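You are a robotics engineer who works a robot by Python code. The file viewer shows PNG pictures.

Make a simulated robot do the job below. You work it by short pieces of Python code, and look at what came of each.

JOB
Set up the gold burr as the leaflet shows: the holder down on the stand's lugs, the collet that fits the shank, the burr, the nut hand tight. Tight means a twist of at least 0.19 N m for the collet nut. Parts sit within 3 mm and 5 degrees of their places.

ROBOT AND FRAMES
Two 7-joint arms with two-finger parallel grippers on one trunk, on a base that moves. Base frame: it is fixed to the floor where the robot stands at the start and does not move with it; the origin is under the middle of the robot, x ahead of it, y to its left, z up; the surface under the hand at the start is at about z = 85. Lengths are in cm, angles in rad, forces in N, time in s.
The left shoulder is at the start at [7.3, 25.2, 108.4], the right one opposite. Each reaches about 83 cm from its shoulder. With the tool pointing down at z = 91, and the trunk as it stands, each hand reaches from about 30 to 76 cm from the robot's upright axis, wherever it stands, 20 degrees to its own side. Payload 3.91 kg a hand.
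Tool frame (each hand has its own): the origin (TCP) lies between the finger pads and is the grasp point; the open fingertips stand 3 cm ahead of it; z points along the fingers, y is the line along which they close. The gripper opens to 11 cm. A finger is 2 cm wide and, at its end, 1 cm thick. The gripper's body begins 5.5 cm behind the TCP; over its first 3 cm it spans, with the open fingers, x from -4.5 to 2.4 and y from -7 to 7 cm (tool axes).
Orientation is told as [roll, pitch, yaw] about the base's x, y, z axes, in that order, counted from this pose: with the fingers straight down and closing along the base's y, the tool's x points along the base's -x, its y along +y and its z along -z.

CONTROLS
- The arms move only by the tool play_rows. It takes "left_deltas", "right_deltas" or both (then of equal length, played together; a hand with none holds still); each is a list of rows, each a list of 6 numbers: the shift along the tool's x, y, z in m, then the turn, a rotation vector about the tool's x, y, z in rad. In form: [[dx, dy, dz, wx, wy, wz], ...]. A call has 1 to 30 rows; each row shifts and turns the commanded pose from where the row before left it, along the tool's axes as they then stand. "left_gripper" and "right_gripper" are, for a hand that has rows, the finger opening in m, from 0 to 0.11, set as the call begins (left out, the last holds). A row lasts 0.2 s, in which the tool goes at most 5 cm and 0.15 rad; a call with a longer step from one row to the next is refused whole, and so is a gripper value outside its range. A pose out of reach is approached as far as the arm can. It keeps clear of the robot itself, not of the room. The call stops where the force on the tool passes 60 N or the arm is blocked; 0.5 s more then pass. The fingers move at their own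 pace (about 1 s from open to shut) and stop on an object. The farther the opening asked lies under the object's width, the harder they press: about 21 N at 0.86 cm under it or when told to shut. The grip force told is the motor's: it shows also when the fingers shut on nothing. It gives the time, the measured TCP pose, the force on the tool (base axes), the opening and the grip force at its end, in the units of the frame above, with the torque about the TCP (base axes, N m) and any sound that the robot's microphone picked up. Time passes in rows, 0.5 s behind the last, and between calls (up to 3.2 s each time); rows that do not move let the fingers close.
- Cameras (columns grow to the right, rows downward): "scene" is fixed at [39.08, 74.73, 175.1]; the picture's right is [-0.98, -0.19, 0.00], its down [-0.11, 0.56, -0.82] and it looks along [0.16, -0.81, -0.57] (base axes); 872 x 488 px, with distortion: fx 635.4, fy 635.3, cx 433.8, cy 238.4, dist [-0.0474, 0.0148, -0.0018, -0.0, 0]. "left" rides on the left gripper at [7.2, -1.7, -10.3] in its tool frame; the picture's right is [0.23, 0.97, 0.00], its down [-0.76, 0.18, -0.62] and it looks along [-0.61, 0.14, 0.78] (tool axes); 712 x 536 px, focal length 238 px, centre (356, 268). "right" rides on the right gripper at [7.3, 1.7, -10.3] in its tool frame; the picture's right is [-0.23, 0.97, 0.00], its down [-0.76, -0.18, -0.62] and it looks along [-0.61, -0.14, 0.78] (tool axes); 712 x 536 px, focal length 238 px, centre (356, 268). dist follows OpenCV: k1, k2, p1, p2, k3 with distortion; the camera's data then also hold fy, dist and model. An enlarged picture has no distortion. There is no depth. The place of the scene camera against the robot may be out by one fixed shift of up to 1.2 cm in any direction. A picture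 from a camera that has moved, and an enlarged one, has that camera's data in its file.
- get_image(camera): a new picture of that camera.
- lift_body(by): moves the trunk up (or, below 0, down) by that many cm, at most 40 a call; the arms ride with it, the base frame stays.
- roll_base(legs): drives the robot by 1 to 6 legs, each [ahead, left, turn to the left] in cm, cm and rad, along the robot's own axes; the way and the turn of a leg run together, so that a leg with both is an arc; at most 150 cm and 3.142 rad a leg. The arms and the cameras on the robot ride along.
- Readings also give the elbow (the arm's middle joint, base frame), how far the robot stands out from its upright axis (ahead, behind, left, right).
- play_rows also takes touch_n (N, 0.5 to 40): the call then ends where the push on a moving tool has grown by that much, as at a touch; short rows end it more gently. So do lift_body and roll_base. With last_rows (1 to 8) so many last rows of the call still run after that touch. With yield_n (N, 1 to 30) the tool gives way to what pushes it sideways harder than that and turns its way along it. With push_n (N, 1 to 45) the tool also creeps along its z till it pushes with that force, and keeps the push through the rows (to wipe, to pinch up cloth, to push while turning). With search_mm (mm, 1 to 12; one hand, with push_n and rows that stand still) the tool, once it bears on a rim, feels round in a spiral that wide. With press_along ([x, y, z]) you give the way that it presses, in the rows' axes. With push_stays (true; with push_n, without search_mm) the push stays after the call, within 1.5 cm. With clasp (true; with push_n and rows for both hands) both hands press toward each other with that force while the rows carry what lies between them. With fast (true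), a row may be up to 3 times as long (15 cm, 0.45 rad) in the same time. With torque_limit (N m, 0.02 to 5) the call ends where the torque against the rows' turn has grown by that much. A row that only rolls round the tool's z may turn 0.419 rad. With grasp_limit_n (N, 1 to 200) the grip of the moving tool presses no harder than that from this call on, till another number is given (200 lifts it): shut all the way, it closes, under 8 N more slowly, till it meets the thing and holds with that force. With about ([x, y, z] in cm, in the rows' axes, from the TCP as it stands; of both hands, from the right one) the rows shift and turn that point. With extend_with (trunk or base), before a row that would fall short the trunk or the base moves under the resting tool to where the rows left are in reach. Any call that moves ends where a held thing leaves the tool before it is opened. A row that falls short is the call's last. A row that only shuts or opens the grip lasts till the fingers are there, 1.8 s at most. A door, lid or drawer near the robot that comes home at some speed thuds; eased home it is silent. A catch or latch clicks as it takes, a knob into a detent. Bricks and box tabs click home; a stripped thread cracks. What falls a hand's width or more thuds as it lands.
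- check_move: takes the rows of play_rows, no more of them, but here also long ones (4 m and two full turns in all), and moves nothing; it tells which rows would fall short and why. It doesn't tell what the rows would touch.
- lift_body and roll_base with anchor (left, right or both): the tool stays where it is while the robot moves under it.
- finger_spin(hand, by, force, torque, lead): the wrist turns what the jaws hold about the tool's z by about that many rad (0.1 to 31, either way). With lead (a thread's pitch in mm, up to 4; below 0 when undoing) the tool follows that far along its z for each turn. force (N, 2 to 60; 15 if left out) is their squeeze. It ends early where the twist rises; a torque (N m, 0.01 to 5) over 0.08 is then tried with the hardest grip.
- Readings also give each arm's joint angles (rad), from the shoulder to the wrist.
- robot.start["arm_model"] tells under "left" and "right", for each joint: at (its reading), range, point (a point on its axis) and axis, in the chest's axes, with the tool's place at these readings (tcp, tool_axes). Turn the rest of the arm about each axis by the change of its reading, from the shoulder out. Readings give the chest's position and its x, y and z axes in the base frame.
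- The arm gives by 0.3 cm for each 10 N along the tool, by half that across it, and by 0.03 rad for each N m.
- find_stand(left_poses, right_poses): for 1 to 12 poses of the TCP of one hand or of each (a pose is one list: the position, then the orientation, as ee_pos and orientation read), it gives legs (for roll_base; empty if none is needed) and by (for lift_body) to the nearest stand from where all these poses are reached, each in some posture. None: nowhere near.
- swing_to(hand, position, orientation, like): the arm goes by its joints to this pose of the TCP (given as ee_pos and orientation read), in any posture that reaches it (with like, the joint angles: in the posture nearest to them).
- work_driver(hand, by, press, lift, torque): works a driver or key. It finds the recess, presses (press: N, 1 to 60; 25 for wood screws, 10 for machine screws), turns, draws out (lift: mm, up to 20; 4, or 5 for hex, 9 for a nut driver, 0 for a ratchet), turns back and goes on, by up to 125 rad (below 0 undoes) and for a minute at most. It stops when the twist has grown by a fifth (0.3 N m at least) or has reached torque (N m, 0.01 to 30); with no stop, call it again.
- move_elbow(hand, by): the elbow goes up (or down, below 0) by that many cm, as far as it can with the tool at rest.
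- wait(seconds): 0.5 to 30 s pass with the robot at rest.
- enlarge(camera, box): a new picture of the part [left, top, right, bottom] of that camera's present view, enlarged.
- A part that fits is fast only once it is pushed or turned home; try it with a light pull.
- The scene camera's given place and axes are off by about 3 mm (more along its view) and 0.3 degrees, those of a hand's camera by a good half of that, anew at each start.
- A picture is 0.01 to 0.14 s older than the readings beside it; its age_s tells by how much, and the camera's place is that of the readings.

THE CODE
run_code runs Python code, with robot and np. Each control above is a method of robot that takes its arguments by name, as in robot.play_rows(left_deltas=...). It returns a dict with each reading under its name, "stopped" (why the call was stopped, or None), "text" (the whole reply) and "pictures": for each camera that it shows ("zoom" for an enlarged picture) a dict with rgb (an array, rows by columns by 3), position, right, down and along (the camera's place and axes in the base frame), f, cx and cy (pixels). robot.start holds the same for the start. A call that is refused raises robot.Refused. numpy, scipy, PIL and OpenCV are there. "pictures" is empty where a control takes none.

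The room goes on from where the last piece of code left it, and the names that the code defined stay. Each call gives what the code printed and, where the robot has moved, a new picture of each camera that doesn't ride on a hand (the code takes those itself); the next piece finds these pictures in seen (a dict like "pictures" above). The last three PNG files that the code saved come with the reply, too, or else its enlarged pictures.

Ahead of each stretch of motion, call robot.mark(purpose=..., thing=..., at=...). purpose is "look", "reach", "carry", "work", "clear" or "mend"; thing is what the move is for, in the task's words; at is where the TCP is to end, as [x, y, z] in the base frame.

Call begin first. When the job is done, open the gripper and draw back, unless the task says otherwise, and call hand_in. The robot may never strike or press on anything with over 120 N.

Request:
begin()

```text
The code runs in /workdir/runs/start0.
time: 0.0
left_ee_pos: [46.97, 22.01, 114.16]
left_orientation: [-0.002, 0.0, 0.001]
left_contact_force: [0.0, -0.2, 0.2]
left_wrist_torque: [0.0, 0.0, -0.01]
left_width: 10.99
left_gripper_force: 0.1
left_joint angles: [2.491, 0.724, -1.325, 1.698, 1.953, -2.011, 1.096]
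left_elbow: [32.12, 45.15, 119.32]
right_ee_pos: [54.0, -27.27, 116.79]
right_orientation: [-0.001, 0.0, 0.002]
right_contact_force: [-0.3, 0.1, -0.4]
right_wrist_torque: [-0.01, -0.01, 0.0]
right_width: 10.99
right_gripper_force: 0.0
right_joint angles: [2.609, 0.674, -1.517, 1.328, -1.257, 2.011, -2.405]
right_elbow: [32.11, -43.61, 122.13]
trunk travel left (down, up): [-34.8, 16.6]
robot x, y, heading: [0.07, 0.02, -0.002]
stands out: [59.3, 30.7, 52.5, 50.5]
chest position: [5.61, -0.02, 109.41]
chest axes: [[0.8585, 0.0, -0.5128], [0.0, 1.0, 0.0], [0.5128, 0.0, 0.8585]]
at 0 s; pictures: scene
```

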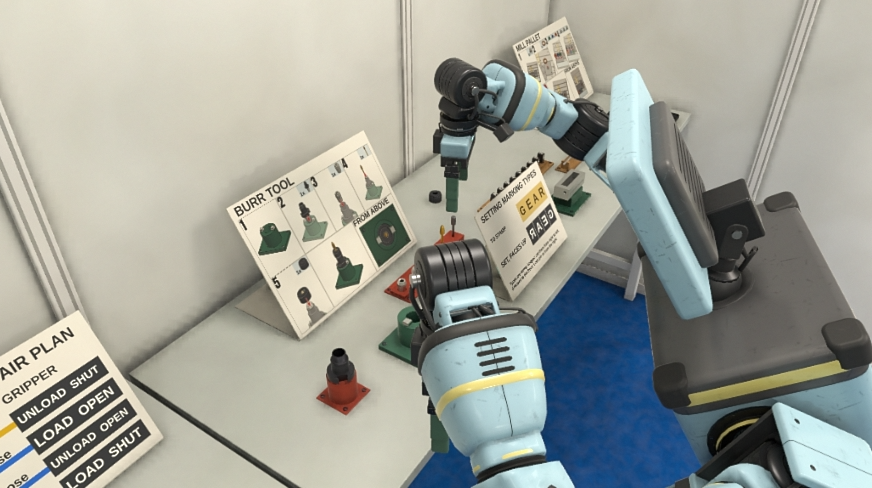

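```python
from PIL import Image
import cv2
def save(p,name):
    Image.fromarray(p['rgb']).save(name)
print(robot.start.keys())
r=robot.enlarge(camera='scene',box=[220,120,430,345]); save(r['pictures']['zoom'],'a.png')
print(r['text'])
r=robot.get_image(camera='left'); L0=r['pictures']['left']; save(L0,'b.png')
r=robot.get_image(camera='right'); R0=r['pictures']['right']; save(R0,'c.png')
print({k:v for k,v in L0.items() if k!='rgb'})
print({k:v for k,v in robot.start['pictures']['scene'].items() if k!='rgb'})
print(robot.start['arm_model'])
```

```text
dict_keys(['stopped', 'text', 'time', 'left_ee_pos', 'left_orientation', 'left_contact_force', 'left_wrist_torque', 'left_width', 'left_gripper_force', 'left_joint angles', 'left_elbow', 'right_ee_pos', 'right_orientation', 'right_contact_force', 'right_wrist_torque', 'right_width', 'right_gripper_force', 'right_joint angles', 'right_elbow', 'trunk travel left (down, up)', 'robot x, y, heading', 'stands out', 'chest position', 'chest axes', 'pictures', 'arm_model'])
2.15 times; it has an f, cx and cy of its own
{'position': array([ 39.71,  20.45, 124.73]), 'right': array([-0.228 ,  0.9737, -0.0028]), 'down': array([0.7611, 0.1801, 0.6232]), 'along': array([ 0.6073,  0.14  , -0.7821]), 'f': 237.7, 'cx': 356.0, 'cy': 268.0, 'age_s': 0.047}
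{'position': array([ 39.08,  74.73, 175.1 ]), 'right': array([-0.9815, -0.1913,  0.    ]), 'down': array([-0.1083,  0.5556, -0.8244]), 'along': array([ 0.1577, -0.8092, -0.566 ]), 'f': 635.4, 'cx': 433.8, 'cy': 238.4, 'fy': 635.3, 'dist': array([-0.0474,  0.0148, -0.0018, -0.    ,  0.    ]), 'model': 'radial', 'age_s': 0.041}
{'left': {'at': [2.49006, 0.72449, -1.32418, 1.69838, 1.95215, -2.0101, 1.09694], 'range': [[-1.15192, 2.96706], [-0.40143, 2.56563], [-2.56563, 2.56563], [0.03491, 2.51327], [-2.86234, 2.86234], [-2.00713, 2.00713], [-3.00197, 3.00197]], 'point': [[2.0, 18.2, 0.0], [2.0, 25.2, 0.0], [6.53, 31.82, 5.94], [17.7, 45.08, 21.79], [20.47, 38.86, 29.5], [23.31, 22.05, 41.57], [26.13, 22.04, 36.85]], 'axis': [[0.0, -1.0, 0.0], [-0.7951, 0.0, 0.6065], [-0.4542, -0.6627, -0.5954], [0.8692, -0.1829, -0.4594], [-0.1362, 0.8046, -0.578], [-0.7647, -0.4563, -0.455], [-0.5121, 0.0017, 0.8589]], 'slides': [False, False, False, False, False, False, False], 'tcp': [33.04, 22.02, 25.25], 'tool_axes': [[-0.8589, 0.0001, -0.5121], [0.001, 1.0, -0.0015], [0.5121, -0.0017, -0.8589]]}, 'right': {'at': [2.60874, 0.673, -1.51669, 1.3275, -1.25629, 2.00992, -2.40506], 'range': [[-1.15192, 2.96706], [-0.40143, 2.56563], [-2.56563, 2.56563], [0.03491, 2.51327], [-2.86234, 2.86234], [-2.00713, 2.00713], [-3.00197, 3.00197]], 'point': [[2.0, -18.2, 0.0], [2.0, -25.2, 0.0], [5.97, -31.42, 6.72], [16.03, -43.6, 24.11], [20.5, -40.01, 32.63], [27.97, -27.31, 47.45], [30.79, -27.31, 42.73]], 'axis': [[0.0, -1.0, 0.0], [0.8614, 0.0, -0.508], [0.3972, -0.6234, 0.6735], [-0.8772, -0.0423, 0.4782], [0.3573, 0.6077, 0.7093], [-0.5762, 0.7411, -0.3446], [0.5134, 0.0001, -0.8582]], 'slides': [False, False, False, False, False, False, False], 'tcp': [37.72, -27.31, 31.14], 'tool_axes': [[-0.8582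, 0.0003, -0.5134], [0.0002, 1.0, 0.0003], [0.5134, 0.0001, -0.8582]]}}
at 0 s; pictures: a.png, b.png, c.png
```

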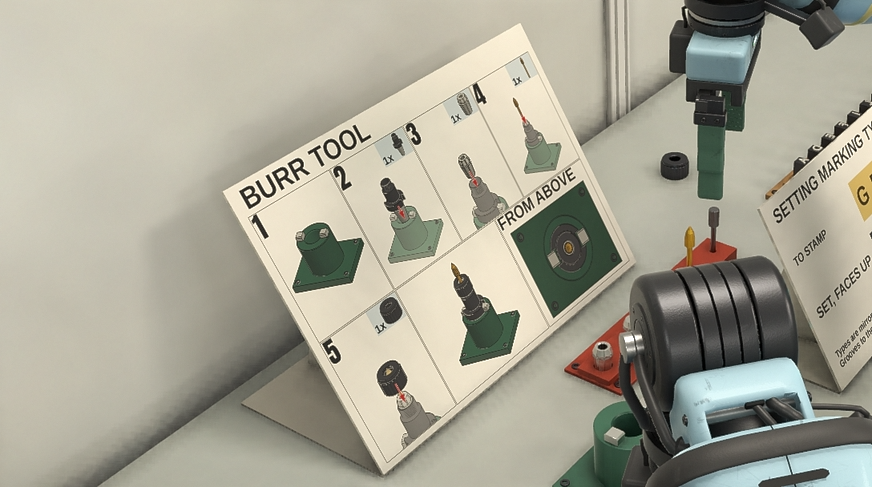

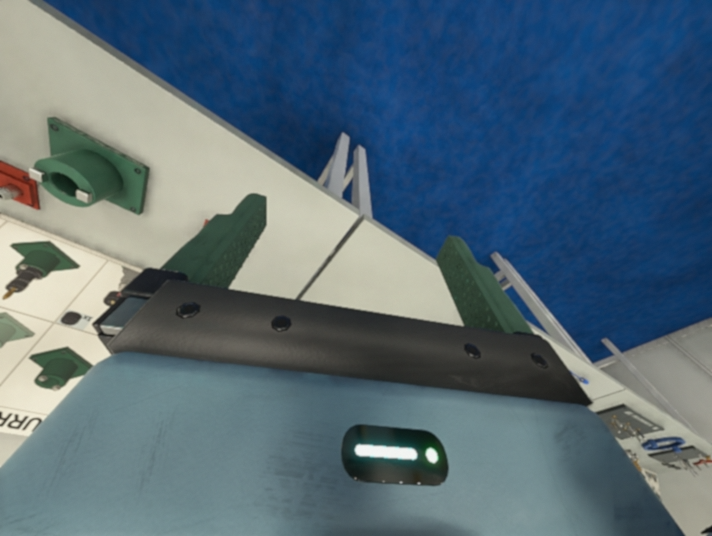

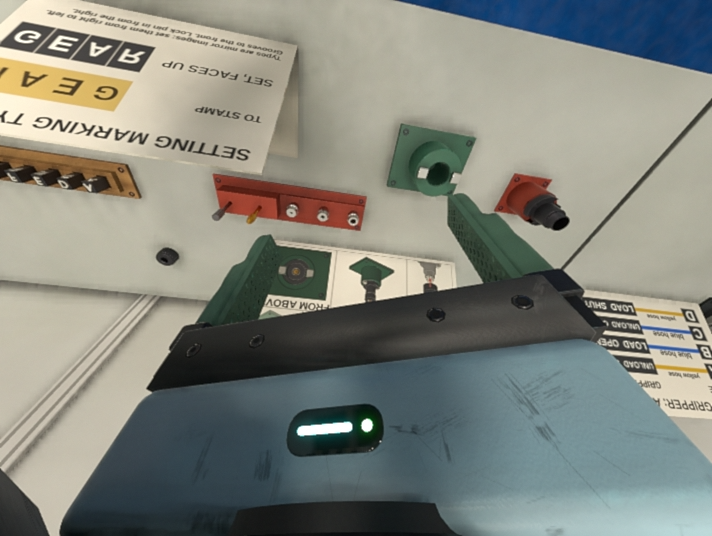

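```python
def zoom(cam,box,name=None,rot=False):
    r=robot.enlarge(camera=cam,box=box); p=r['pictures']['zoom']
    if name:
        im=p['rgb']
        if rot: im=im[::-1,::-1]
        Image.fromarray(np.ascontiguousarray(im)).save(name)
    return p
z1=zoom('scene',[235,170,335,265],'a.png')
z2=zoom('scene',[305,140,405,235],'b.png')
z3=zoom('scene',[320,195,420,295],'c.png')
```

```text
at 0 s; pictures: a.png, b.png, c.png
```

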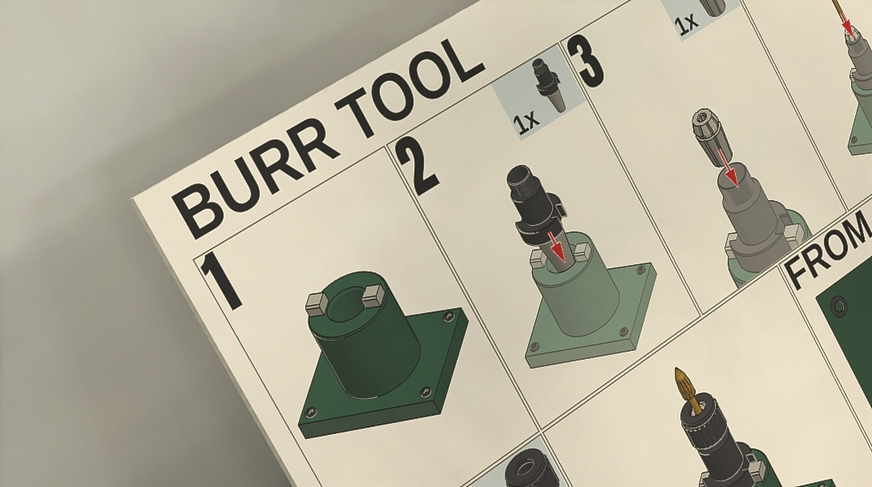

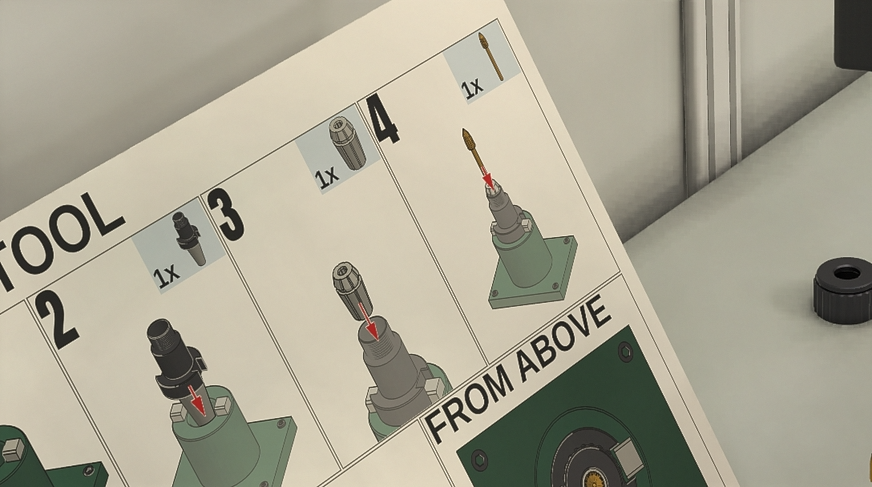

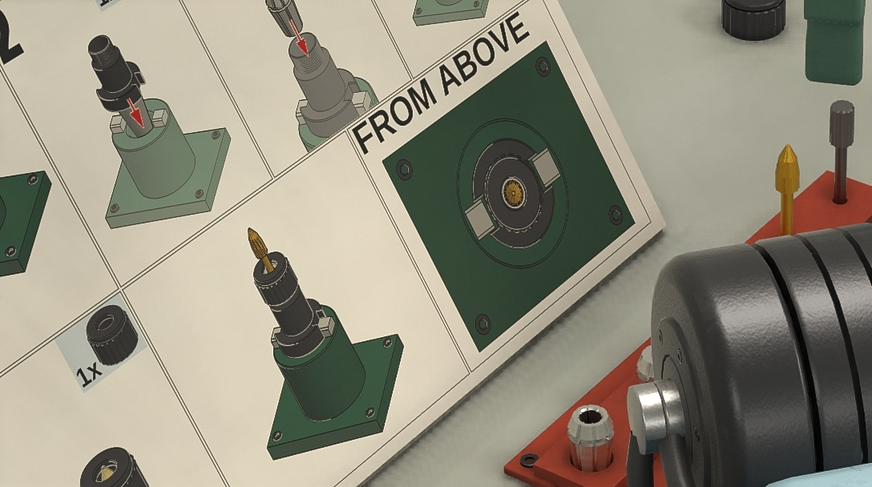

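```python
zs=zoom('right',[375,110,495,210],'a.png')
zt=zoom('right',[200,150,380,250],'b.png')
zh=zoom('right',[480,160,590,245],'c.png')
print({k:v for k,v in R0.items() if k!='rgb'})
print({k:v for k,v in zs.items() if k!='rgb'}, zs['rgb'].shape)
```

```text
{'position': array([ 46.72, -25.62, 127.26]), 'right': array([ 2.277e-01,  9.737e-01, -5.000e-04]), 'down': array([ 0.7613, -0.1777,  0.6236]), 'along': array([ 0.6071, -0.1424, -0.7818]), 'f': 237.7, 'cx': 356.0, 'cy': 268.0, 'age_s': 0.047}
{'position': array([ 46.72, -25.62, 127.26]), 'right': array([ 2.277e-01,  9.737e-01, -5.000e-04]), 'down': array([ 0.7613, -0.1777,  0.6236]), 'along': array([ 0.6071, -0.1424, -0.7818]), 'f': 1274.2, 'cx': -67.4, 'cy': 846.9, 'age_s': 0.047} (536, 712, 3)
at 0 s; pictures: a.png, b.png, c.png
```

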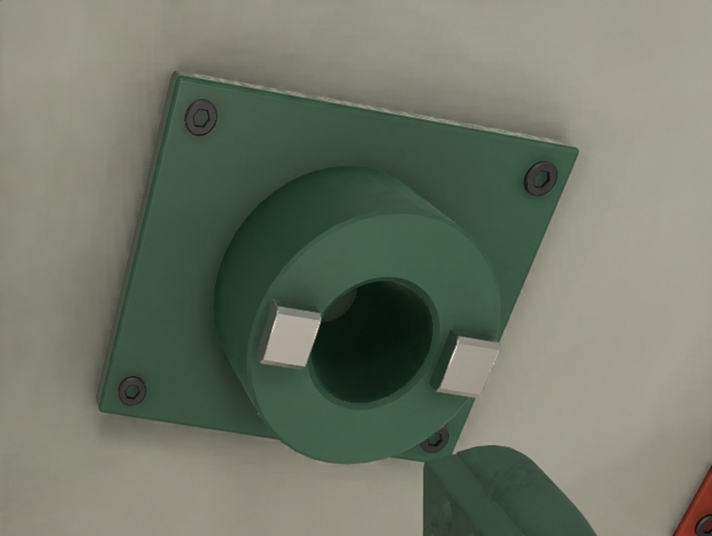

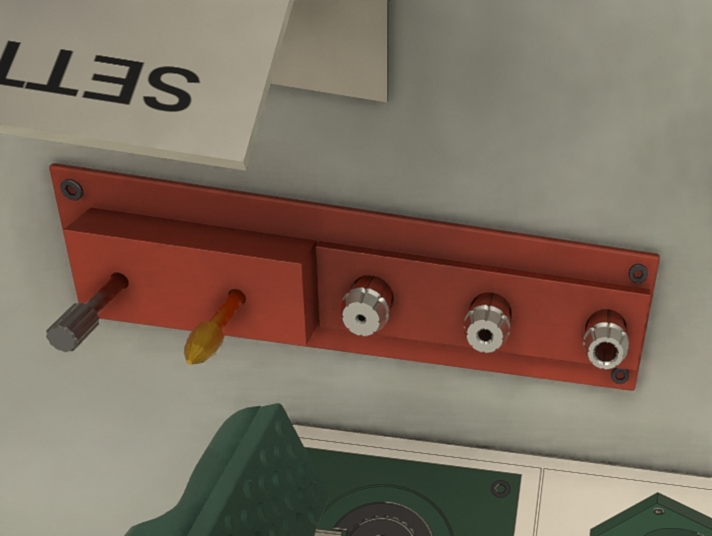

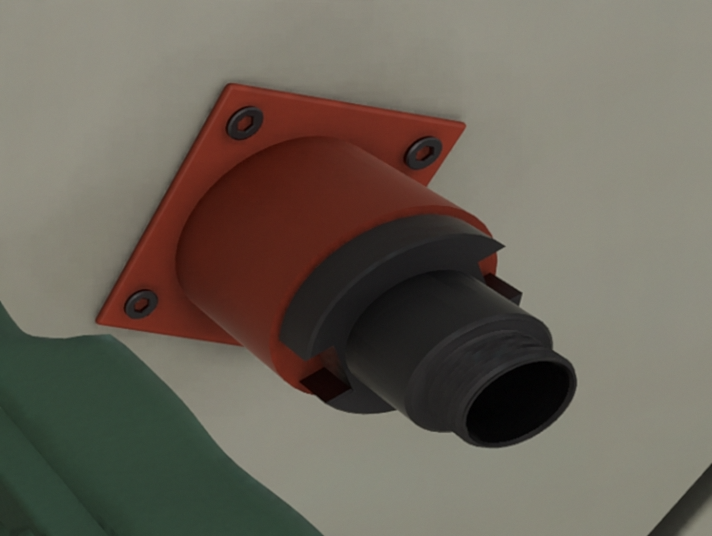

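```python
sh=zoom('scene',[300,335,400,420],'a.png')
ls=zoom('left',[20,110,160,220],'b.png')
st=zoom('scene',[370,255,450,375],'c.png')
for p in (sh,ls,st,zt,zh): print({k:v for k,v in p.items() if k!='rgb'})
```

```text
{'position': array([ 39.08,  74.73, 175.1 ]), 'right': array([-0.9815, -0.1913,  0.    ]), 'down': array([-0.1083,  0.5556, -0.8244]), 'along': array([ 0.1577, -0.8092, -0.566 ]), 'f': 3590.9, 'cx': 912.1, 'cy': -547.1, 'age_s': 0.041}
{'position': array([ 39.71,  20.45, 124.73]), 'right': array([-0.228 ,  0.9737, -0.0028]), 'down': array([0.7611, 0.1801, 0.6232]), 'along': array([ 0.6073,  0.14  , -0.7821]), 'f': 1158.3, 'cx': 1652.1, 'cy': 769.9, 'age_s': 0.047}
{'position': array([ 39.08,  74.73, 175.1 ]), 'right': array([-0.9815, -0.1913,  0.    ]), 'down': array([-0.1083,  0.5556, -0.8244]), 'along': array([ 0.1577, -0.8092, -0.566 ]), 'f': 2568.2, 'cx': 532.3, 'cy': -67.3, 'age_s': 0.041}
{'position': array([ 46.72, -25.62, 127.26]), 'right': array([ 2.277e-01,  9.737e-01, -5.000e-04]), 'down': array([ 0.7613, -0.1777,  0.6236]), 'along': array([ 0.6071, -0.1424, -0.7818]), 'f': 940.3, 'cx': 617.1, 'cy': 537.0, 'age_s': 0.047}
{'position': array([ 46.72, -25.62, 127.26]), 'right': array([ 2.277e-01,  9.737e-01, -5.000e-04]), 'down': array([ 0.7613, -0.1777,  0.6236]), 'along': array([ 0.6071, -0.1424, -0.7818]), 'f': 1499.0, 'cx': -772.8, 'cy': 681.0, 'age_s': 0.047}
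at 0 s; pictures: a.png, b.png, c.png
```

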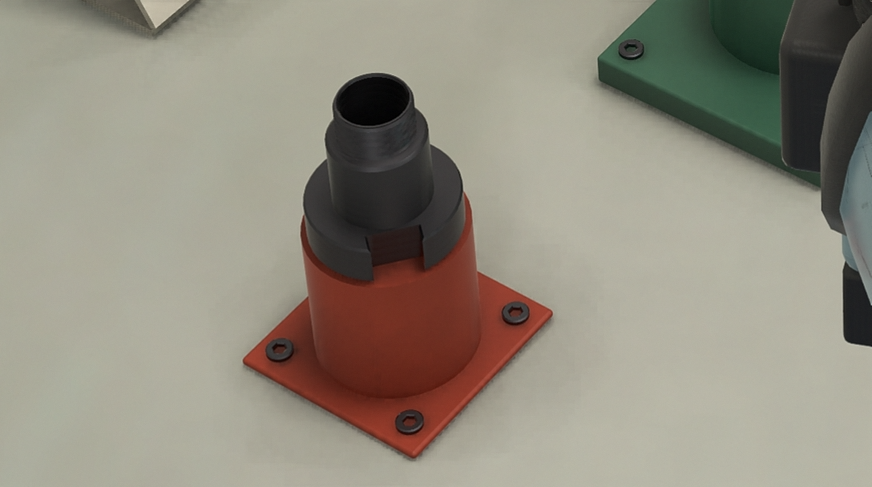

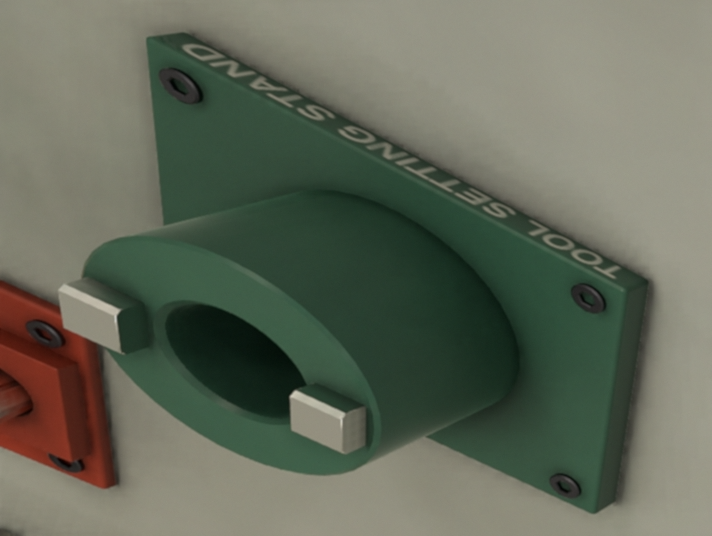

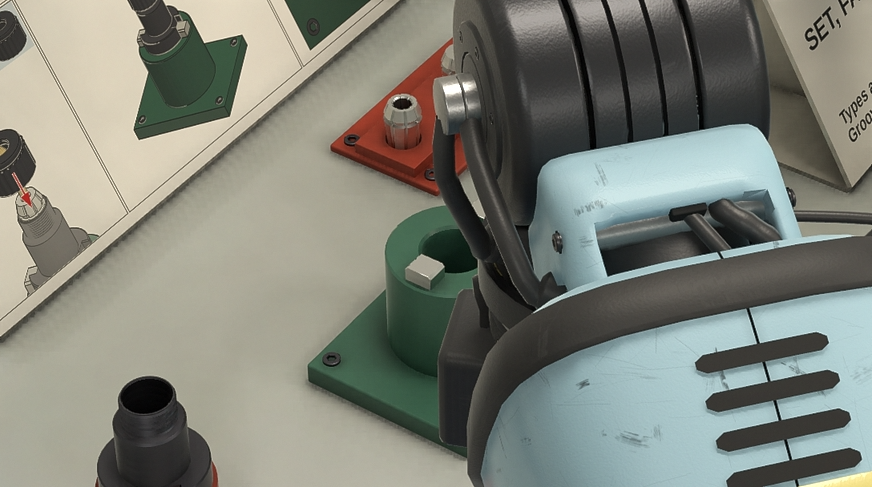

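```python
zb=zoom('right',[205,175,300,240],'a.png')
zc=zoom('right',[275,180,375,245],'b.png')
sb=zoom('scene',[405,180,485,255],'c.png')
for p in (zb,zc,sb): print({k:v for k,v in p.items() if k!='rgb'})
```

```text
{'position': array([ 46.72, -25.62, 127.26]), 'right': array([ 2.277e-01,  9.737e-01, -5.000e-04]), 'down': array([ 0.7613, -0.1777,  0.6236]), 'along': array([ 0.6071, -0.1424, -0.7818]), 'f': 1781.7, 'cx': 1131.7, 'cy': 721.4, 'age_s': 0.047}
{'position': array([ 46.72, -25.62, 127.26]), 'right': array([ 2.277e-01,  9.737e-01, -5.000e-04]), 'down': array([ 0.7613, -0.1777,  0.6236]), 'along': array([ 0.6071, -0.1424, -0.7818]), 'f': 1692.6, 'cx': 576.7, 'cy': 663.2, 'age_s': 0.047}
{'position': array([ 39.08,  74.73, 175.1 ]), 'right': array([-0.9815, -0.1913,  0.    ]), 'down': array([-0.1083,  0.5556, -0.8244]), 'along': array([ 0.1577, -0.8092, -0.566 ]), 'f': 4124.8, 'cx': 363.1, 'cy': 379.3, 'age_s': 0.041}
at 0 s; pictures: a.png, b.png, c.png
```

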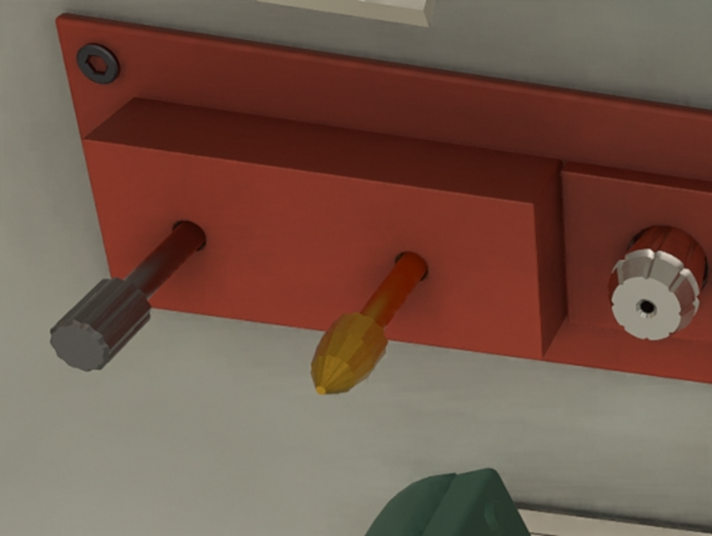

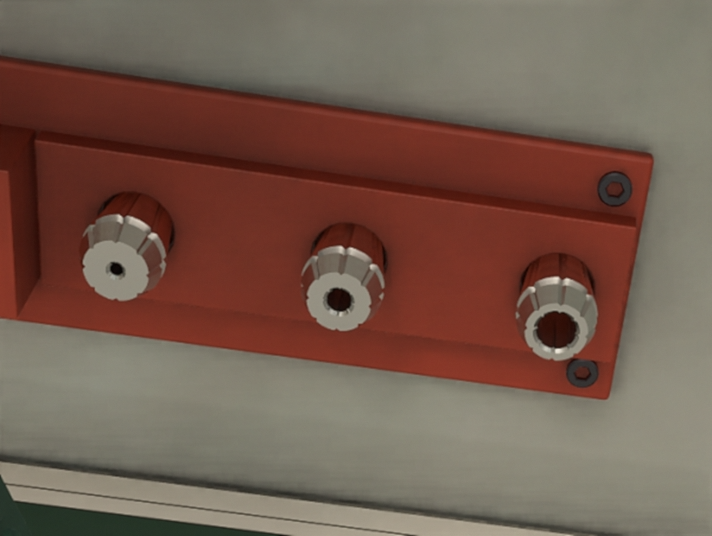

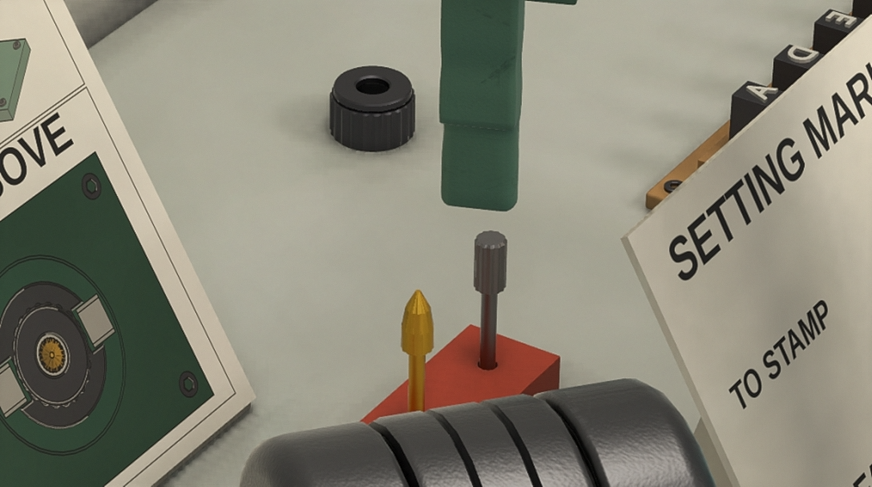

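```python
def ray(p,u,v):
    d=p['along']+p['right']*(u-p['cx'])/p['f']+p['down']*(v-p['cy'])/p.get('fy',p['f'])
    return np.array(p['position'],float), d/np.linalg.norm(d)
def proj(p,X):
    X=np.array(X,float)-p['position']; z=X@p['along']
    return np.stack([p['cx']+p['f']*(X@p['right'])/z, p['cy']+p['f']*(X@p['down'])/z],-1)
def tri(*obs):
    A=np.zeros((3,3));b=np.zeros(3);rs=[]
    for p,u,v in obs:
        o,d=ray(p,u,v);M=np.eye(3)-np.outer(d,d);A+=M;b+=M@o;rs.append((o,M))
    X=np.linalg.solve(A,b)
    return X.round(2),[round(float(np.linalg.norm(M@(X-o))),2) for o,M in rs]
def onz(p,u,v,z):
    o,d=ray(p,u,v);return (o+d*(z-o[2])/d[2]).round(2)
print('stand screws',tri((zs,201,117),(ls,181,86)),tri((zs,541,179),(ls,588,298)),tri((zs,434,439),(ls,565,486)),tri((zs,434,439),(sh,630,48)),sep='\n')
print('lugs',tri((zs,293,337),(ls,87,314)),tri((zs,470,367),(ls,316,423)),tri((zs,470,367),(st,424,267)),sep='\n')
print('cup screws',tri((zh,244,122),(sh,515,313)),tri((zh,422,153),(sh,409,421)),sep='\n')
print('holder top',tri((zh,519,402),(sh,373,100)))
print('gold tip',tri((zb,321,390),(sb,419,291)))
print('grey top',tri((zb,78,346),(sb,491,238)))
print('collet big',tri((zc,554,331),(st,402,103)))
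zn=zoom('right',[130,225,210,285],'a.png')
print({k:v for k,v in zn.items() if k!='rgb'})
sn=zoom('scene',[270,245,370,340],'b.png')
```

```text
stand screws
(array([ 54.61, -19.72,  86.45]), [0.04, 0.04])
(array([ 58.46, -10.28,  86.37]), [0.06, 0.06])
(array([ 65.71, -13.19,  86.37]), [0.11, 0.11])
(array([ 65.89, -13.33,  86.75]), [0.44, 0.44])
lugs
(array([ 59.07, -18.75,  92.54]), [0.0, 0.0])
(array([ 61.05, -14.14,  92.51]), [0.09, 0.09])
(array([ 61.29, -14.23,  92.74]), [0.41, 0.41])
cup screws
(array([66.73, -1.69, 85.8 ]), [0.44, 0.44])
(array([68.75,  3.26, 85.81]), [0.44, 0.44])
holder top (array([70.19, -0.21, 96.11]), [0.43, 0.43])
gold tip (array([ 60.25, -45.84,  94.65]), [0.36, 0.36])
grey top (array([ 58.39, -50.37,  94.28]), [0.38, 0.38])
collet big (array([ 66.45, -30.81,  88.96]), [0.42, 0.42])
{'position': array([ 46.72, -25.62, 127.26]), 'right': array([ 2.277e-01,  9.737e-01, -5.000e-04]), 'down': array([ 0.7613, -0.1777,  0.6236]), 'along': array([ 0.6071, -0.1424, -0.7818]), 'f': 2115.7, 'cx': 2011.4, 'cy': 383.7, 'age_s': 0.047}
at 0 s; pictures: a.png, b.png
```

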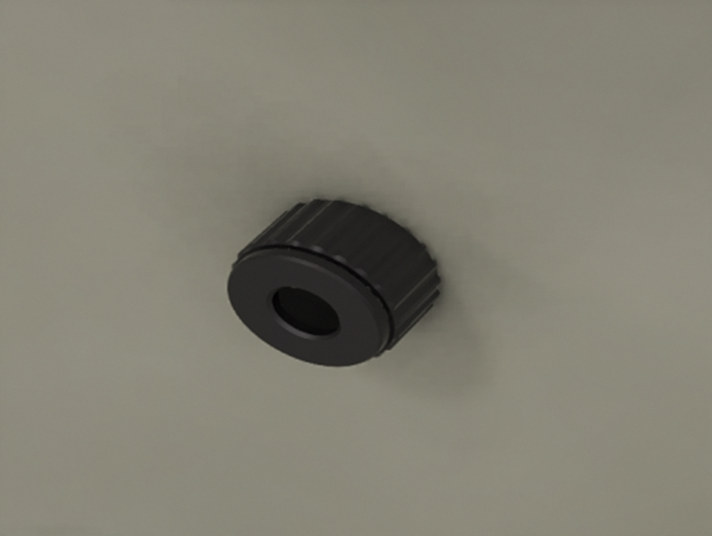

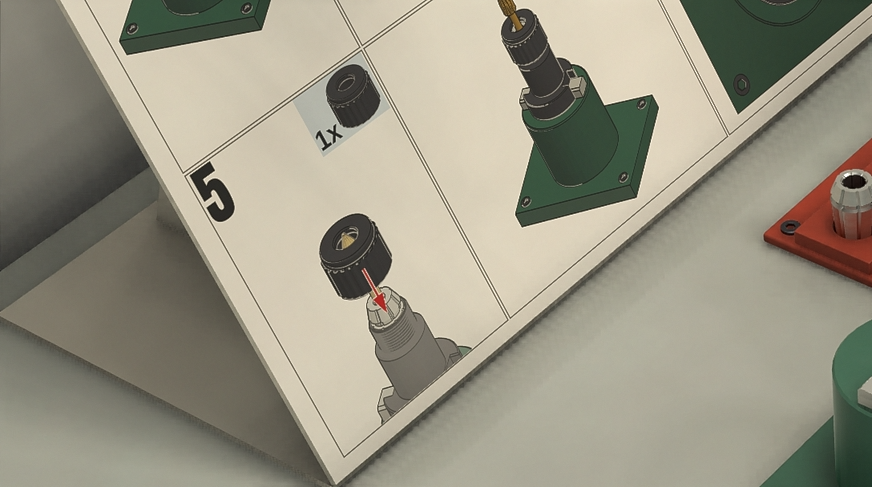

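```python
print('nut top',tri((zn,305,312),(sb,372,85)))
print('leaflet2 top corner',tri((zb,430,22),(sb,622,238)))
S0=robot.start['pictures']['scene']
def und(u,v,p=S0):
    K=np.array([[p['f'],0,p['cx']],[0,p['fy'],p['cy']],[0,0,1]])
    q=cv2.undistortPoints(np.array([[[u,v]]],float),K,p['dist'],P=K)[0,0];return q
print('table edge',onz(R0,410,0,85),onz(R0,711,74,85),onz(L0,40,0,85),onz(L0,362,215,85))
print('leaflet2 bottom corner',onz(R0,297,45,85),onz(S0,*und(513,301),85), 'foot',onz(R0,297,156,85), onz(S0,*und(568,237),85))
print('leaflet1 bottom',onz(S0,*und(300,339),85),onz(S0,*und(416,240),85),onz(R0,455,262,85))
for z in (95,98,100,102): print(z,'leaflet1 top',onz(S0,*und(226,208),z),onz(S0,*und(362,131),z),'l2 top',onz(S0,*und(473,216),z),onz(S0,*und(536,161),z))
print('collets',onz(zc,116,269,88.8),onz(zc,338,300,88.8),onz(zc,554,331,88.8))
import itertools
for yaw in (0,-0.38,-0.8):
    poses=[[70,0,96,0,0,yaw],[70,0,106,0,0,yaw],[60,-16.5,98,0,0,yaw],[60,-16.5,109,0,0,yaw],[64.3,-35.6,90,0,0,yaw],[60,-45.8,95,0,0,yaw],[60,-45.8,106,0,0,yaw],[66,-63,88.5,0,0,yaw],[66,-63,106,0,0,yaw]]
    r=robot.find_stand(right_poses=poses); print(yaw,r['text'])
```

```text
nut top (array([ 67.06, -72.19,  87.05]), [0.4, 0.4])
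leaflet2 top corner (array([ 51.93, -35.89, 104.23]), [0.3, 0.3])
table edge [ 41.04 -17.68  85.  ] [57.38 22.05 85.  ] [ 41.11 -15.97  85.  ] [58.34 25.82 85.  ]
leaflet2 bottom corner [ 41.66 -32.34  85.  ] [ 42.49 -33.58  85.  ] foot [ 54.26 -37.42  85.  ] [ 31.13 -61.14  85.  ]
leaflet1 bottom [ 84.05 -13.2   85.  ] [ 68.41 -52.54  85.  ] [ 82.89 -11.44  85.  ]
95 leaflet1 top [112.93 -42.86  95.  ] [ 93.   -90.83  95.  ] l2 top [ 54.14 -50.67  95.  ] [ 41.28 -81.48  95.  ]
98 leaflet1 top [110.17 -38.45  98.  ] [ 90.98 -84.63  98.  ] l2 top [ 53.58 -45.97  98.  ] [ 41.2  -75.63  98.  ]
100 leaflet1 top [108.32 -35.52 100.  ] [ 89.63 -80.5  100.  ] l2 top [ 53.2  -42.84 100.  ] [ 41.15 -71.73 100.  ]
102 leaflet1 top [106.48 -32.58 102.  ] [ 88.28 -76.36 102.  ] l2 top [ 52.82 -39.71 102.  ] [ 41.09 -67.83 102.  ]
collets [ 61.98 -40.81  88.8 ] [ 64.01 -35.77  88.8 ] [ 66.06 -30.75  88.8 ]
0 legs: [[30.0, 0.0, 0.0]]
by: 0.0
-0.38 legs: [[30.0, 0.0, 0.0]]
by: 0.0
-0.8 legs: [[30.0, 0.0, 0.0]]
by: 0.0
at 0 s; pictures: scene
```

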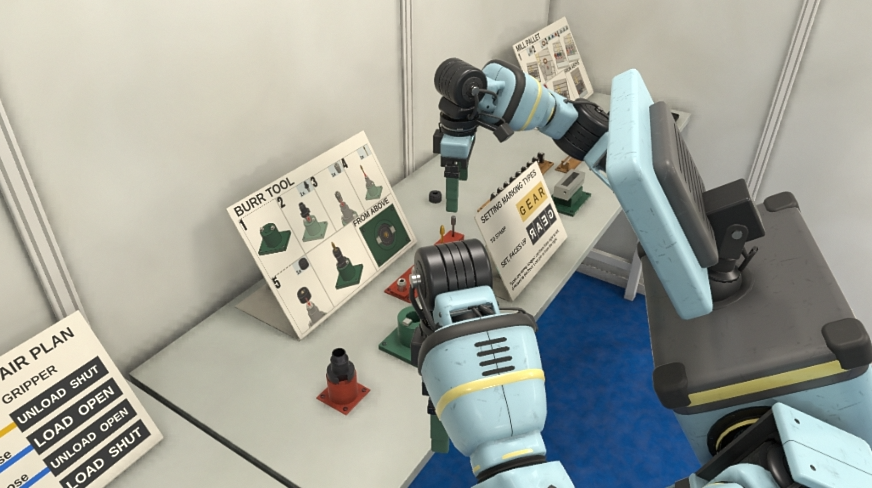

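```python
print('legs',onz(L0,345,133,0),onz(L0,360,148,0),onz(L0,497,253,0),onz(S0,*und(630,299),0),onz(S0,*und(580,270),0))
g=zoom('scene',[410,50,620,220],'a.png')
print({k:v for k,v in g.items() if k!='rgb'})
g2=zoom('scene',[520,190,760,420],'b.png')
gf=zoom('right',[190,170,560,350],'c.png')
print({k:v for k,v in gf.items() if k!='rgb'})
print(proj(g,R0['position']),proj(g,robot.start['right_ee_pos']))
```

```text
legs [60.09 19.64  0.  ] [64.64 27.89  0.  ] [103.97 127.47   0.  ] [  -3.62 -146.5     0.  ] [  17.69 -163.34    0.  ]
{'position': array([ 39.08,  74.73, 175.1 ]), 'right': array([-0.9815, -0.1913,  0.    ]), 'down': array([-0.1083,  0.5556, -0.8244]), 'along': array([ 0.1577, -0.8092, -0.566 ]), 'f': 1809.7, 'cx': 202.9, 'cy': 539.6, 'age_s': 0.041}
{'position': array([ 46.72, -25.62, 127.26]), 'right': array([ 2.277e-01,  9.737e-01, -5.000e-04]), 'down': array([ 0.7613, -0.1777,  0.6236]), 'along': array([ 0.6071, -0.1424, -0.7818]), 'f': 457.5, 'cx': 319.4, 'cy': 283.4, 'age_s': 0.047}
[396.26265334 256.24811151] [277.63396451 382.77886607]
at 0 s; pictures: a.png, b.png, c.png
```

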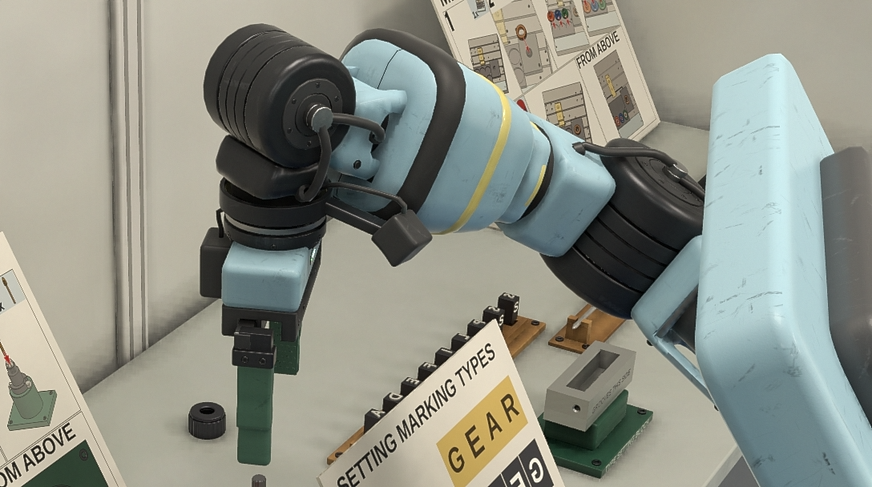

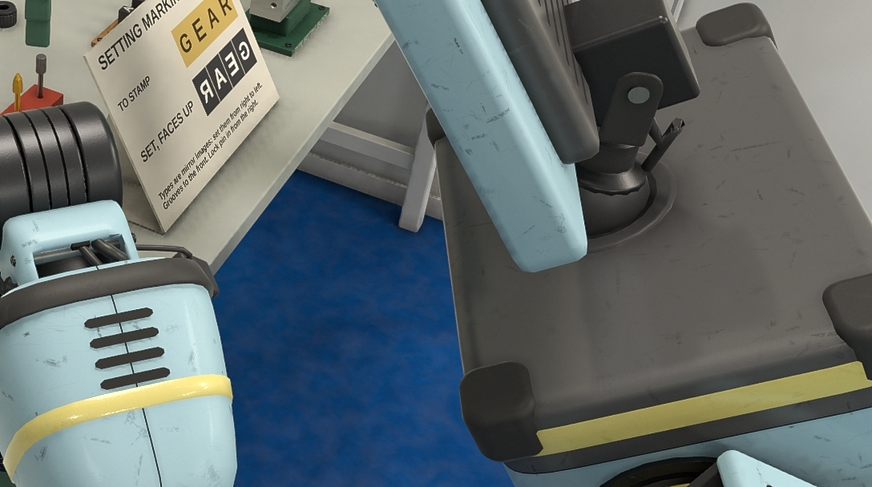

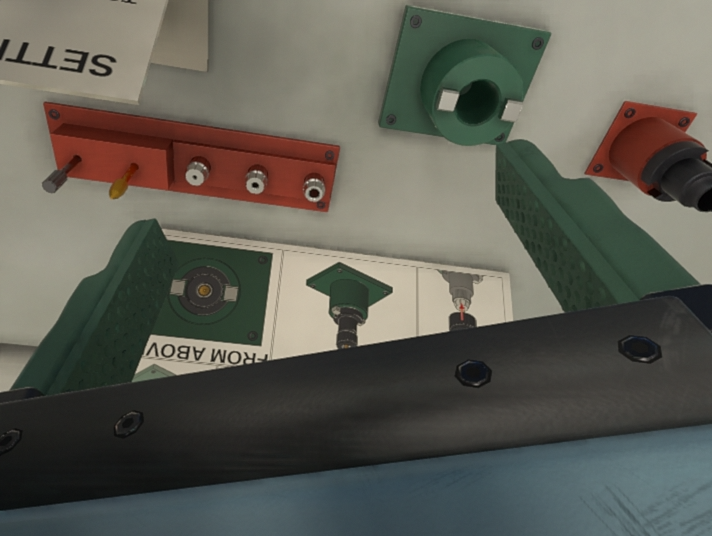

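```python
from scipy.optimize import least_squares
from scipy.spatial.transform import Rotation as Rot
def adj(p,d):
    q=dict(p);R=Rot.from_rotvec(d[3:6]).as_matrix()
    q['position']=p['position']+d[:3]
    for k in('right','down','along'): q[k]=R@p[k]
    return q
OBS={'s1':[('R',zs,201,117),('L',ls,181,86)],'s2':[('R',zs,541,179),('L',ls,588,298)],
's3':[('R',zs,434,439),('L',ls,565,486),('S',sh,630,48),('S',st,332,359)],
'lA':[('R',zs,293,337),('L',ls,87,314)],'lB':[('R',zs,470,367),('L',ls,316,423),('S',st,424,267)],
'c1':[('R',zh,244,122),('S',sh,515,312)],'c2':[('R',zh,423,153),('S',sh,409,420)],
'ht':[('R',zh,519,402),('S',sh,373,100)],'gt':[('R',zb,321,390),('S',sb,419,291)],'yt':[('R',zb,78,346),('S',sb,491,238)],
'cb':[('R',zc,554,331),('S',st,402,103),('S',z3,590,416)],'nt':[('R',zn,305,312),('S',sb,372,85)],
't1':[('R',zc,614,189),('L',ls,44,333)],'t2':[('R',zc,582,372),('S',st,351,140),('S',z3,529,460)]}
names=list(OBS)
X0=np.array([tri(*[o[1:] for o in OBS[n]])[0] for n in names])
def res(x):
    D={'R':x[:6],'L':x[6:12],'S':x[12:18]};X=x[18:].reshape(-1,3);r=[]
    for n,Xi in zip(names,X):
        for c,p,u,v in OBS[n]: r+=list((proj(adj(p,D[c]),Xi)-[u,v])/1.5)
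    for c in 'RL': r+=list(D[c][:3]/0.1)+list(D[c][3:]/0.002)
    r+=list(D['S'][:3]/0.7)+list(D['S'][3:]/0.004)
    return np.array(r)
s=least_squares(res,np.r_[np.zeros(18),X0.ravel()])
D0={'R':s.x[:6],'L':s.x[6:12],'S':s.x[12:18]}
np.set_printoptions(suppress=True,precision=3,linewidth=150)
print(D0,s.cost)
P0=dict(zip(names,s.x[18:].reshape(-1,3)))
for n in names: print(n,P0[n])
shc=adj(sh,D0['S']);zhc=adj(zh,D0['R'])
print('slot +y outer corners top', tri((shc,423,237),(zhc,504,246)))
for z in (91.2,91.5,91.8):
    print(z,onz(shc,371,249,z),onz(shc,424,237,z),onz(shc,366,237,z),onz(shc,420,225,z),'|',onz(zhc,504,246,z),onz(zhc,522,293,z),onz(zhc,307,359,z),onz(zhc,326,403,z))
def circ(c,r,z,n=60):
    a=np.linspace(0,2*np.pi,n);return np.c_[c[0]+r*np.cos(a),c[1]+r*np.sin(a),np.full(n,z)]
def over(p,curves,name,sc=1,pts=()):
    im=np.ascontiguousarray(cv2.resize(p['rgb'],None,fx=sc,fy=sc,interpolation=cv2.INTER_CUBIC))
    for C in curves:
        for q in (proj(p,C)+0.5)*sc-0.5: cv2.circle(im,(int(round(q[0])),int(round(q[1]))),1,(0,255,255),-1)
    for X in pts:
        q=(proj(p,X)+0.5)*sc-0.5; cv2.drawMarker(im,(int(round(q[0])),int(round(q[1]))),(255,0,255),cv2.MARKER_CROSS,12,1)
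    Image.fromarray(im).save(name)
h=P0['ht']
cs=[circ(h,1.2,h[2]),circ(h,1.6,h[2]-1.5),circ(h,2.5,91.6),circ(h,2.5,90.4)]
over(shc,cs,'a.png');over(zhc,cs,'b.png')
```

```text
{'R': array([-0.006,  0.007,  0.051,  0.001, -0.001, -0.001]), 'L': array([ 0.016, -0.013, -0.049,  0.   ,  0.001,  0.   ]), 'S': array([-0.487,  0.282, -0.087,  0.001,  0.004,  0.002])} 6.743709163246259
s1 [ 54.63  -19.683  86.43 ]
s2 [ 58.477 -10.235  86.376]
s3 [ 65.703 -13.153  86.386]
lA [ 59.094 -18.722  92.532]
lB [ 61.071 -14.093  92.478]
c1 [66.501 -1.485 85.508]
c2 [68.52   3.496 85.554]
ht [69.977 -0.006 95.861]
gt [ 60.11  -46.002  94.153]
yt [ 58.255 -50.696  93.656]
cb [ 66.266 -30.766  88.571]
nt [ 66.864 -72.23   86.705]
t1 [ 64.123 -28.682  85.752]
t2 [ 69.186 -30.706  85.583]
slot +y outer corners top (array([68.16,  1.6 , 91.89]), [0.01, 0.01])
91.2 [69.85  1.77 91.2 ] [68.39  0.97 91.2 ] [70.16  1.33 91.2 ] [68.66  0.51 91.2 ] | [68.56  2.13 91.2 ] [70.03  2.94 91.2 ] [70.76 -2.03 91.2 ] [72.27 -1.26 91.2 ]
91.5 [69.74  2.04 91.5 ] [68.28  1.24 91.5 ] [70.05  1.59 91.5 ] [68.56  0.78 91.5 ] | [68.38  1.9  91.5 ] [69.84  2.7  91.5 ] [70.56 -2.22 91.5 ] [72.06 -1.46 91.5 ]
91.8 [69.63  2.3  91.8 ] [68.18  1.5  91.8 ] [69.94  1.85 91.8 ] [68.45  1.05 91.8 ] | [68.2   1.67 91.8 ] [69.65  2.46 91.8 ] [70.36 -2.42 91.8 ] [71.84 -1.66 91.8 ]
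at 0 s; pictures: a.png, b.png
```

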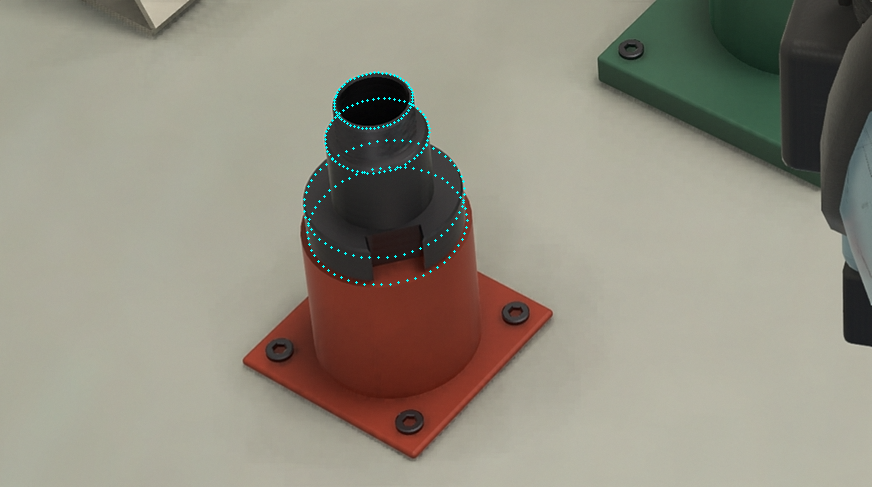

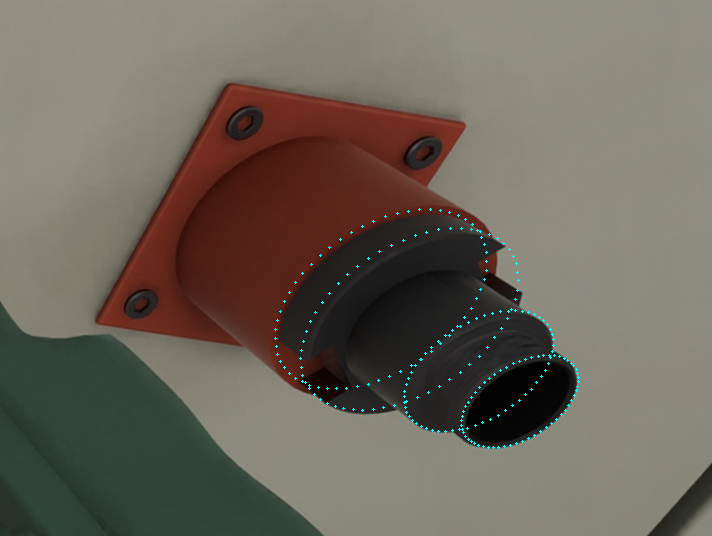

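```python
AM=robot.start['arm_model']
R_DOWN=np.diag([-1.,1,-1])
def Rrpy(o): return Rot.from_euler('xyz',o).as_matrix()@R_DOWN
def fk(hand,q,cp,ca):
    m=AM[hand];R=np.eye(3);t=np.zeros(3);pts=[];axs=[]
    for i in range(7):
        p=R@np.array(m['point'][i])+t;a=R@np.array(m['axis'][i]);pts.append(p);axs.append(a)
        Ri=Rot.from_rotvec(a/np.linalg.norm(a)*(q[i]-m['at'][i])).as_matrix()
        R=Ri@R;t=Ri@(t-p)+p
    C=np.array(ca).T
    tcp=C@(R@np.array(m['tcp'])+t)+cp
    return tcp,C@R@np.array(m['tool_axes']).T,np.array(pts)@C.T+cp,np.array(axs)@C.T
s0=robot.start
cp0=np.array(s0['chest position']);ca0=s0['chest axes']
for hnd in('left','right'):
    t,R,pts,ax=fk(hnd,s0[hnd+'_joint angles'],cp0,ca0);print(t,R.round(2).tolist(),pts,sep='\n')
def simik(hand,q,cp,ca,way):
    q=np.array(q,float);rg=np.array(AM[hand]['range']);out=[]
    for pos,yaw in way:
        Rg=Rrpy([0,0,yaw])
        for it in range(300):
            t,R,pts,ax=fk(hand,q,cp,ca)
            e=np.r_[(np.array(pos)-t)/100,Rot.from_matrix(Rg@R.T).as_rotvec()*0.3]
            if np.linalg.norm(e)<1e-4:break
            e*=min(1,0.01/np.linalg.norm(e))
            J=np.r_[np.cross(ax,(t-pts)/100).T,ax.T*0.3]
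            dq=J.T@np.linalg.solve(J@J.T+1e-5*np.eye(6),e)
            bad=(q+dq<rg[:,0])|(q+dq>rg[:,1])
            if bad.any():
                J[:,bad]=0;dq=J.T@np.linalg.solve(J@J.T+1e-5*np.eye(6),e)
            q=np.clip(q+dq,rg[:,0],rg[:,1])
        print(pos,yaw,'err',round(np.linalg.norm(np.array(pos)-t),2),'q',q.round(2),'elbow',pts[3].round(0))
    return q
for dz in (0,12):
    cp=cp0+[15,-16,dz];print('dz',dz)
    simik('left',s0['left_joint angles'],cp,ca0,[([70,0,104],0),([70,0,95],0),([70,0,105],0),([60,-16.4,105],-0.88),([60,-16.4,96],-0.88),([60,-16.4,105],-0.88),([62,6,106],-0.88)])
    simik('right',s0['right_joint angles'],cp,ca0,[([64,-35.8,100],-0.8),([64,-35.8,90],-0.8),([60,-16.4,104],-0.8),([60,-46,104],-0.8),([60,-46,95],-0.8),([60,-16.4,109],-0.8),([67,-72,100],0),([67,-72,88.3],0),([67,-72,110],0),([60,-16.4,109],0)])
```

```text
[ 46.906  21.999 114.161]
[[-1.0, 0.0, -0.0], [0.0, 1.0, -0.0], [0.0, -0.0, -1.0]]
[[  7.327  18.18  108.384]
 [  7.327  25.18  108.384]
 [ 14.262  31.796 111.169]
 [ 31.98   45.046 119.065]
 [ 38.31   38.824 124.262]
 [ 46.937  22.01  133.161]
 [ 46.933  22.005 127.663]]
[ 53.945 -27.393 116.8  ]
[[-1.0, 0.0, 0.0], [0.0, 1.0, -0.0], [-0.0, -0.0, -1.0]]
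[[  7.327 -18.22  108.384]
 [  7.327 -25.22  108.384]
 [ 14.175 -31.448 112.117]
 [ 31.716 -43.648 121.885]
 [ 39.924 -40.063 126.908]
 [ 53.943 -27.371 135.802]
 [ 53.942 -27.377 130.303]]
dz 0
[70, 0, 104] 0 err 0.0 q [ 2.32  0.53 -1.44  1.51  1.74 -1.82  1.01] elbow [ 52.  24. 115.]
[70, 0, 95] 0 err 0.0 q [ 2.18  0.57 -1.5   1.6   1.63 -1.67  1.03] elbow [ 52.  25. 111.]
[70, 0, 105] 0 err 0.0 q [ 2.33  0.53 -1.43  1.5   1.75 -1.83  1.01] elbow [ 52.  23. 116.]
[60, -16.4, 105] -0.88 err 0.0 q [ 2.33  0.2  -1.36  1.64  1.81 -1.81  0.61] elbow [ 55.  13. 116.]
[60, -16.4, 96] -0.88 err 0.0 q [ 2.19  0.23 -1.46  1.73  1.67 -1.68  0.63] elbow [ 55.  14. 111.]
[60, -16.4, 105] -0.88 err 0.0 q [ 2.33  0.2  -1.36  1.64  1.81 -1.81  0.61] elbow [ 55.  13. 116.]
[62, 6, 106] -0.88 err 0.0 q [ 2.29  0.79 -1.29  1.86  1.82 -1.92  0.26] elbow [ 47.  31. 114.]
[64, -35.8, 100] -0.8 err 0.0 q [ 2.43  0.75 -1.66  1.85 -1.31  1.63 -1.24] elbow [ 47. -62. 116.]
[64, -35.8, 90] -0.8 err 0.0 q [ 2.27  0.76 -1.76  1.91 -1.48  1.46 -1.22] elbow [ 48. -62. 112.]
[60, -16.4, 104] -0.8 err 0.0 q [ 2.48  0.24 -1.57  1.67 -1.2   1.62 -0.91] elbow [ 53. -46. 120.]
[60, -46, 104] -0.8 err 0.01 q [ 2.49  1.05 -1.59  1.96 -1.27  1.79 -1.4 ] elbow [ 40. -69. 116.]
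[60, -46, 95] -0.8 err 0.0 q [ 2.34  1.09 -1.67  2.05 -1.43  1.61 -1.38] elbow [ 40. -69. 112.]
[60, -16.4, 109] -0.8 err 0.01 q [ 2.55  0.23 -1.52  1.59 -1.14  1.71 -0.94] elbow [ 52. -46. 123.]
[67, -72, 100] 0 err 2.73 q [ 2.42  1.27 -1.68  1.31 -1.51  1.77 -3.  ] elbow [ 35. -72. 110.]
[67, -72, 88.3] 0 err 3.58 q [ 2.22  1.3  -1.75  1.35 -1.53  1.49 -3.  ] elbow [ 34. -73. 111.]
[67, -72, 110] 0 err 1.84 q [ 2.51  1.12 -1.51  1.21 -1.57  2.01 -3.  ] elbow [ 38. -70. 115.]
[60, -16.4, 109] 0 err 0.0 q [ 2.51  0.22 -1.47  1.59 -1.17  1.74 -1.72] elbow [ 53. -46. 122.]
dz 12
[70, 0, 104] 0 err 0.0 q [ 2.13  0.58 -1.53  1.61  1.59 -1.63  1.04] elbow [ 52.  25. 121.]
[70, 0, 95] 0 err 0.0 q [ 2.    0.57 -1.6   1.6   1.47 -1.48  1.03] elbow [ 52.  25. 117.]
[70, 0, 105] 0 err 0.0 q [ 2.15  0.58 -1.52  1.61  1.61 -1.64  1.04] elbow [ 52.  25. 122.]
[60, -16.4, 105] -0.88 err 0.0 q [ 2.15  0.24 -1.51  1.75  1.62 -1.64  0.64] elbow [ 55.  14. 122.]
[60, -16.4, 96] -0.88 err 0.0 q [ 2.01  0.24 -1.62  1.74  1.47 -1.52  0.63] elbow [ 55.  14. 117.]
[60, -16.4, 105] -0.88 err 0.0 q [ 2.15  0.24 -1.51  1.75  1.62 -1.64  0.64] elbow [ 55.  14. 122.]
[62, 6, 106] -0.88 err 0.0 q [ 2.14  0.86 -1.47  1.99  1.64 -1.68  0.25] elbow [ 46.  32. 122.]
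[64, -35.8, 100] -0.8 err 0.0 q [ 2.22  0.76 -1.76  1.9  -1.53  1.44 -1.21] elbow [ 48. -62. 123.]
[64, -35.8, 90] -0.8 err 0.0 q [ 2.05  0.73 -1.85  1.84 -1.7   1.28 -1.2 ] elbow [ 49. -61. 118.]
[60, -16.4, 104] -0.8 err 0.0 q [ 2.25  0.26 -1.65  1.77 -1.45  1.5  -0.84] elbow [ 55. -47. 125.]
[60, -46, 104] -0.8 err 0.01 q [ 2.28  1.1  -1.7   2.06 -1.49  1.56 -1.38] elbow [ 40. -69. 123.]
[60, -46, 95] -0.8 err 0.0 q [ 2.12  1.08 -1.79  2.05 -1.66  1.38 -1.37] elbow [ 41. -69. 120.]
[60, -16.4, 109] -0.8 err 0.0 q [ 2.32  0.26 -1.58  1.75 -1.36  1.58 -0.85] elbow [ 55. -47. 127.]
[67, -72, 100] 0 err 1.22 q [ 2.04  1.26 -1.52  1.37 -1.6   1.55 -3.  ] elbow [ 35. -72. 121.]
[67, -72, 88.3] 0 err 3.2 q [ 2.08  1.23 -1.93  1.28 -1.52  1.2  -3.  ] elbow [ 35. -72. 117.]
[67, -72, 110] 0 err 2.43 q [ 2.4   1.27 -1.7   1.33 -1.52  1.72 -3.  ] elbow [ 35. -72. 121.]
[60, -16.4, 109] 0 err 0.0 q [ 2.36  0.26 -1.63  1.75 -1.33  1.53 -1.66] elbow [ 54. -47. 129.]
at 0 s; pictures: none, as the robot has not moved
```

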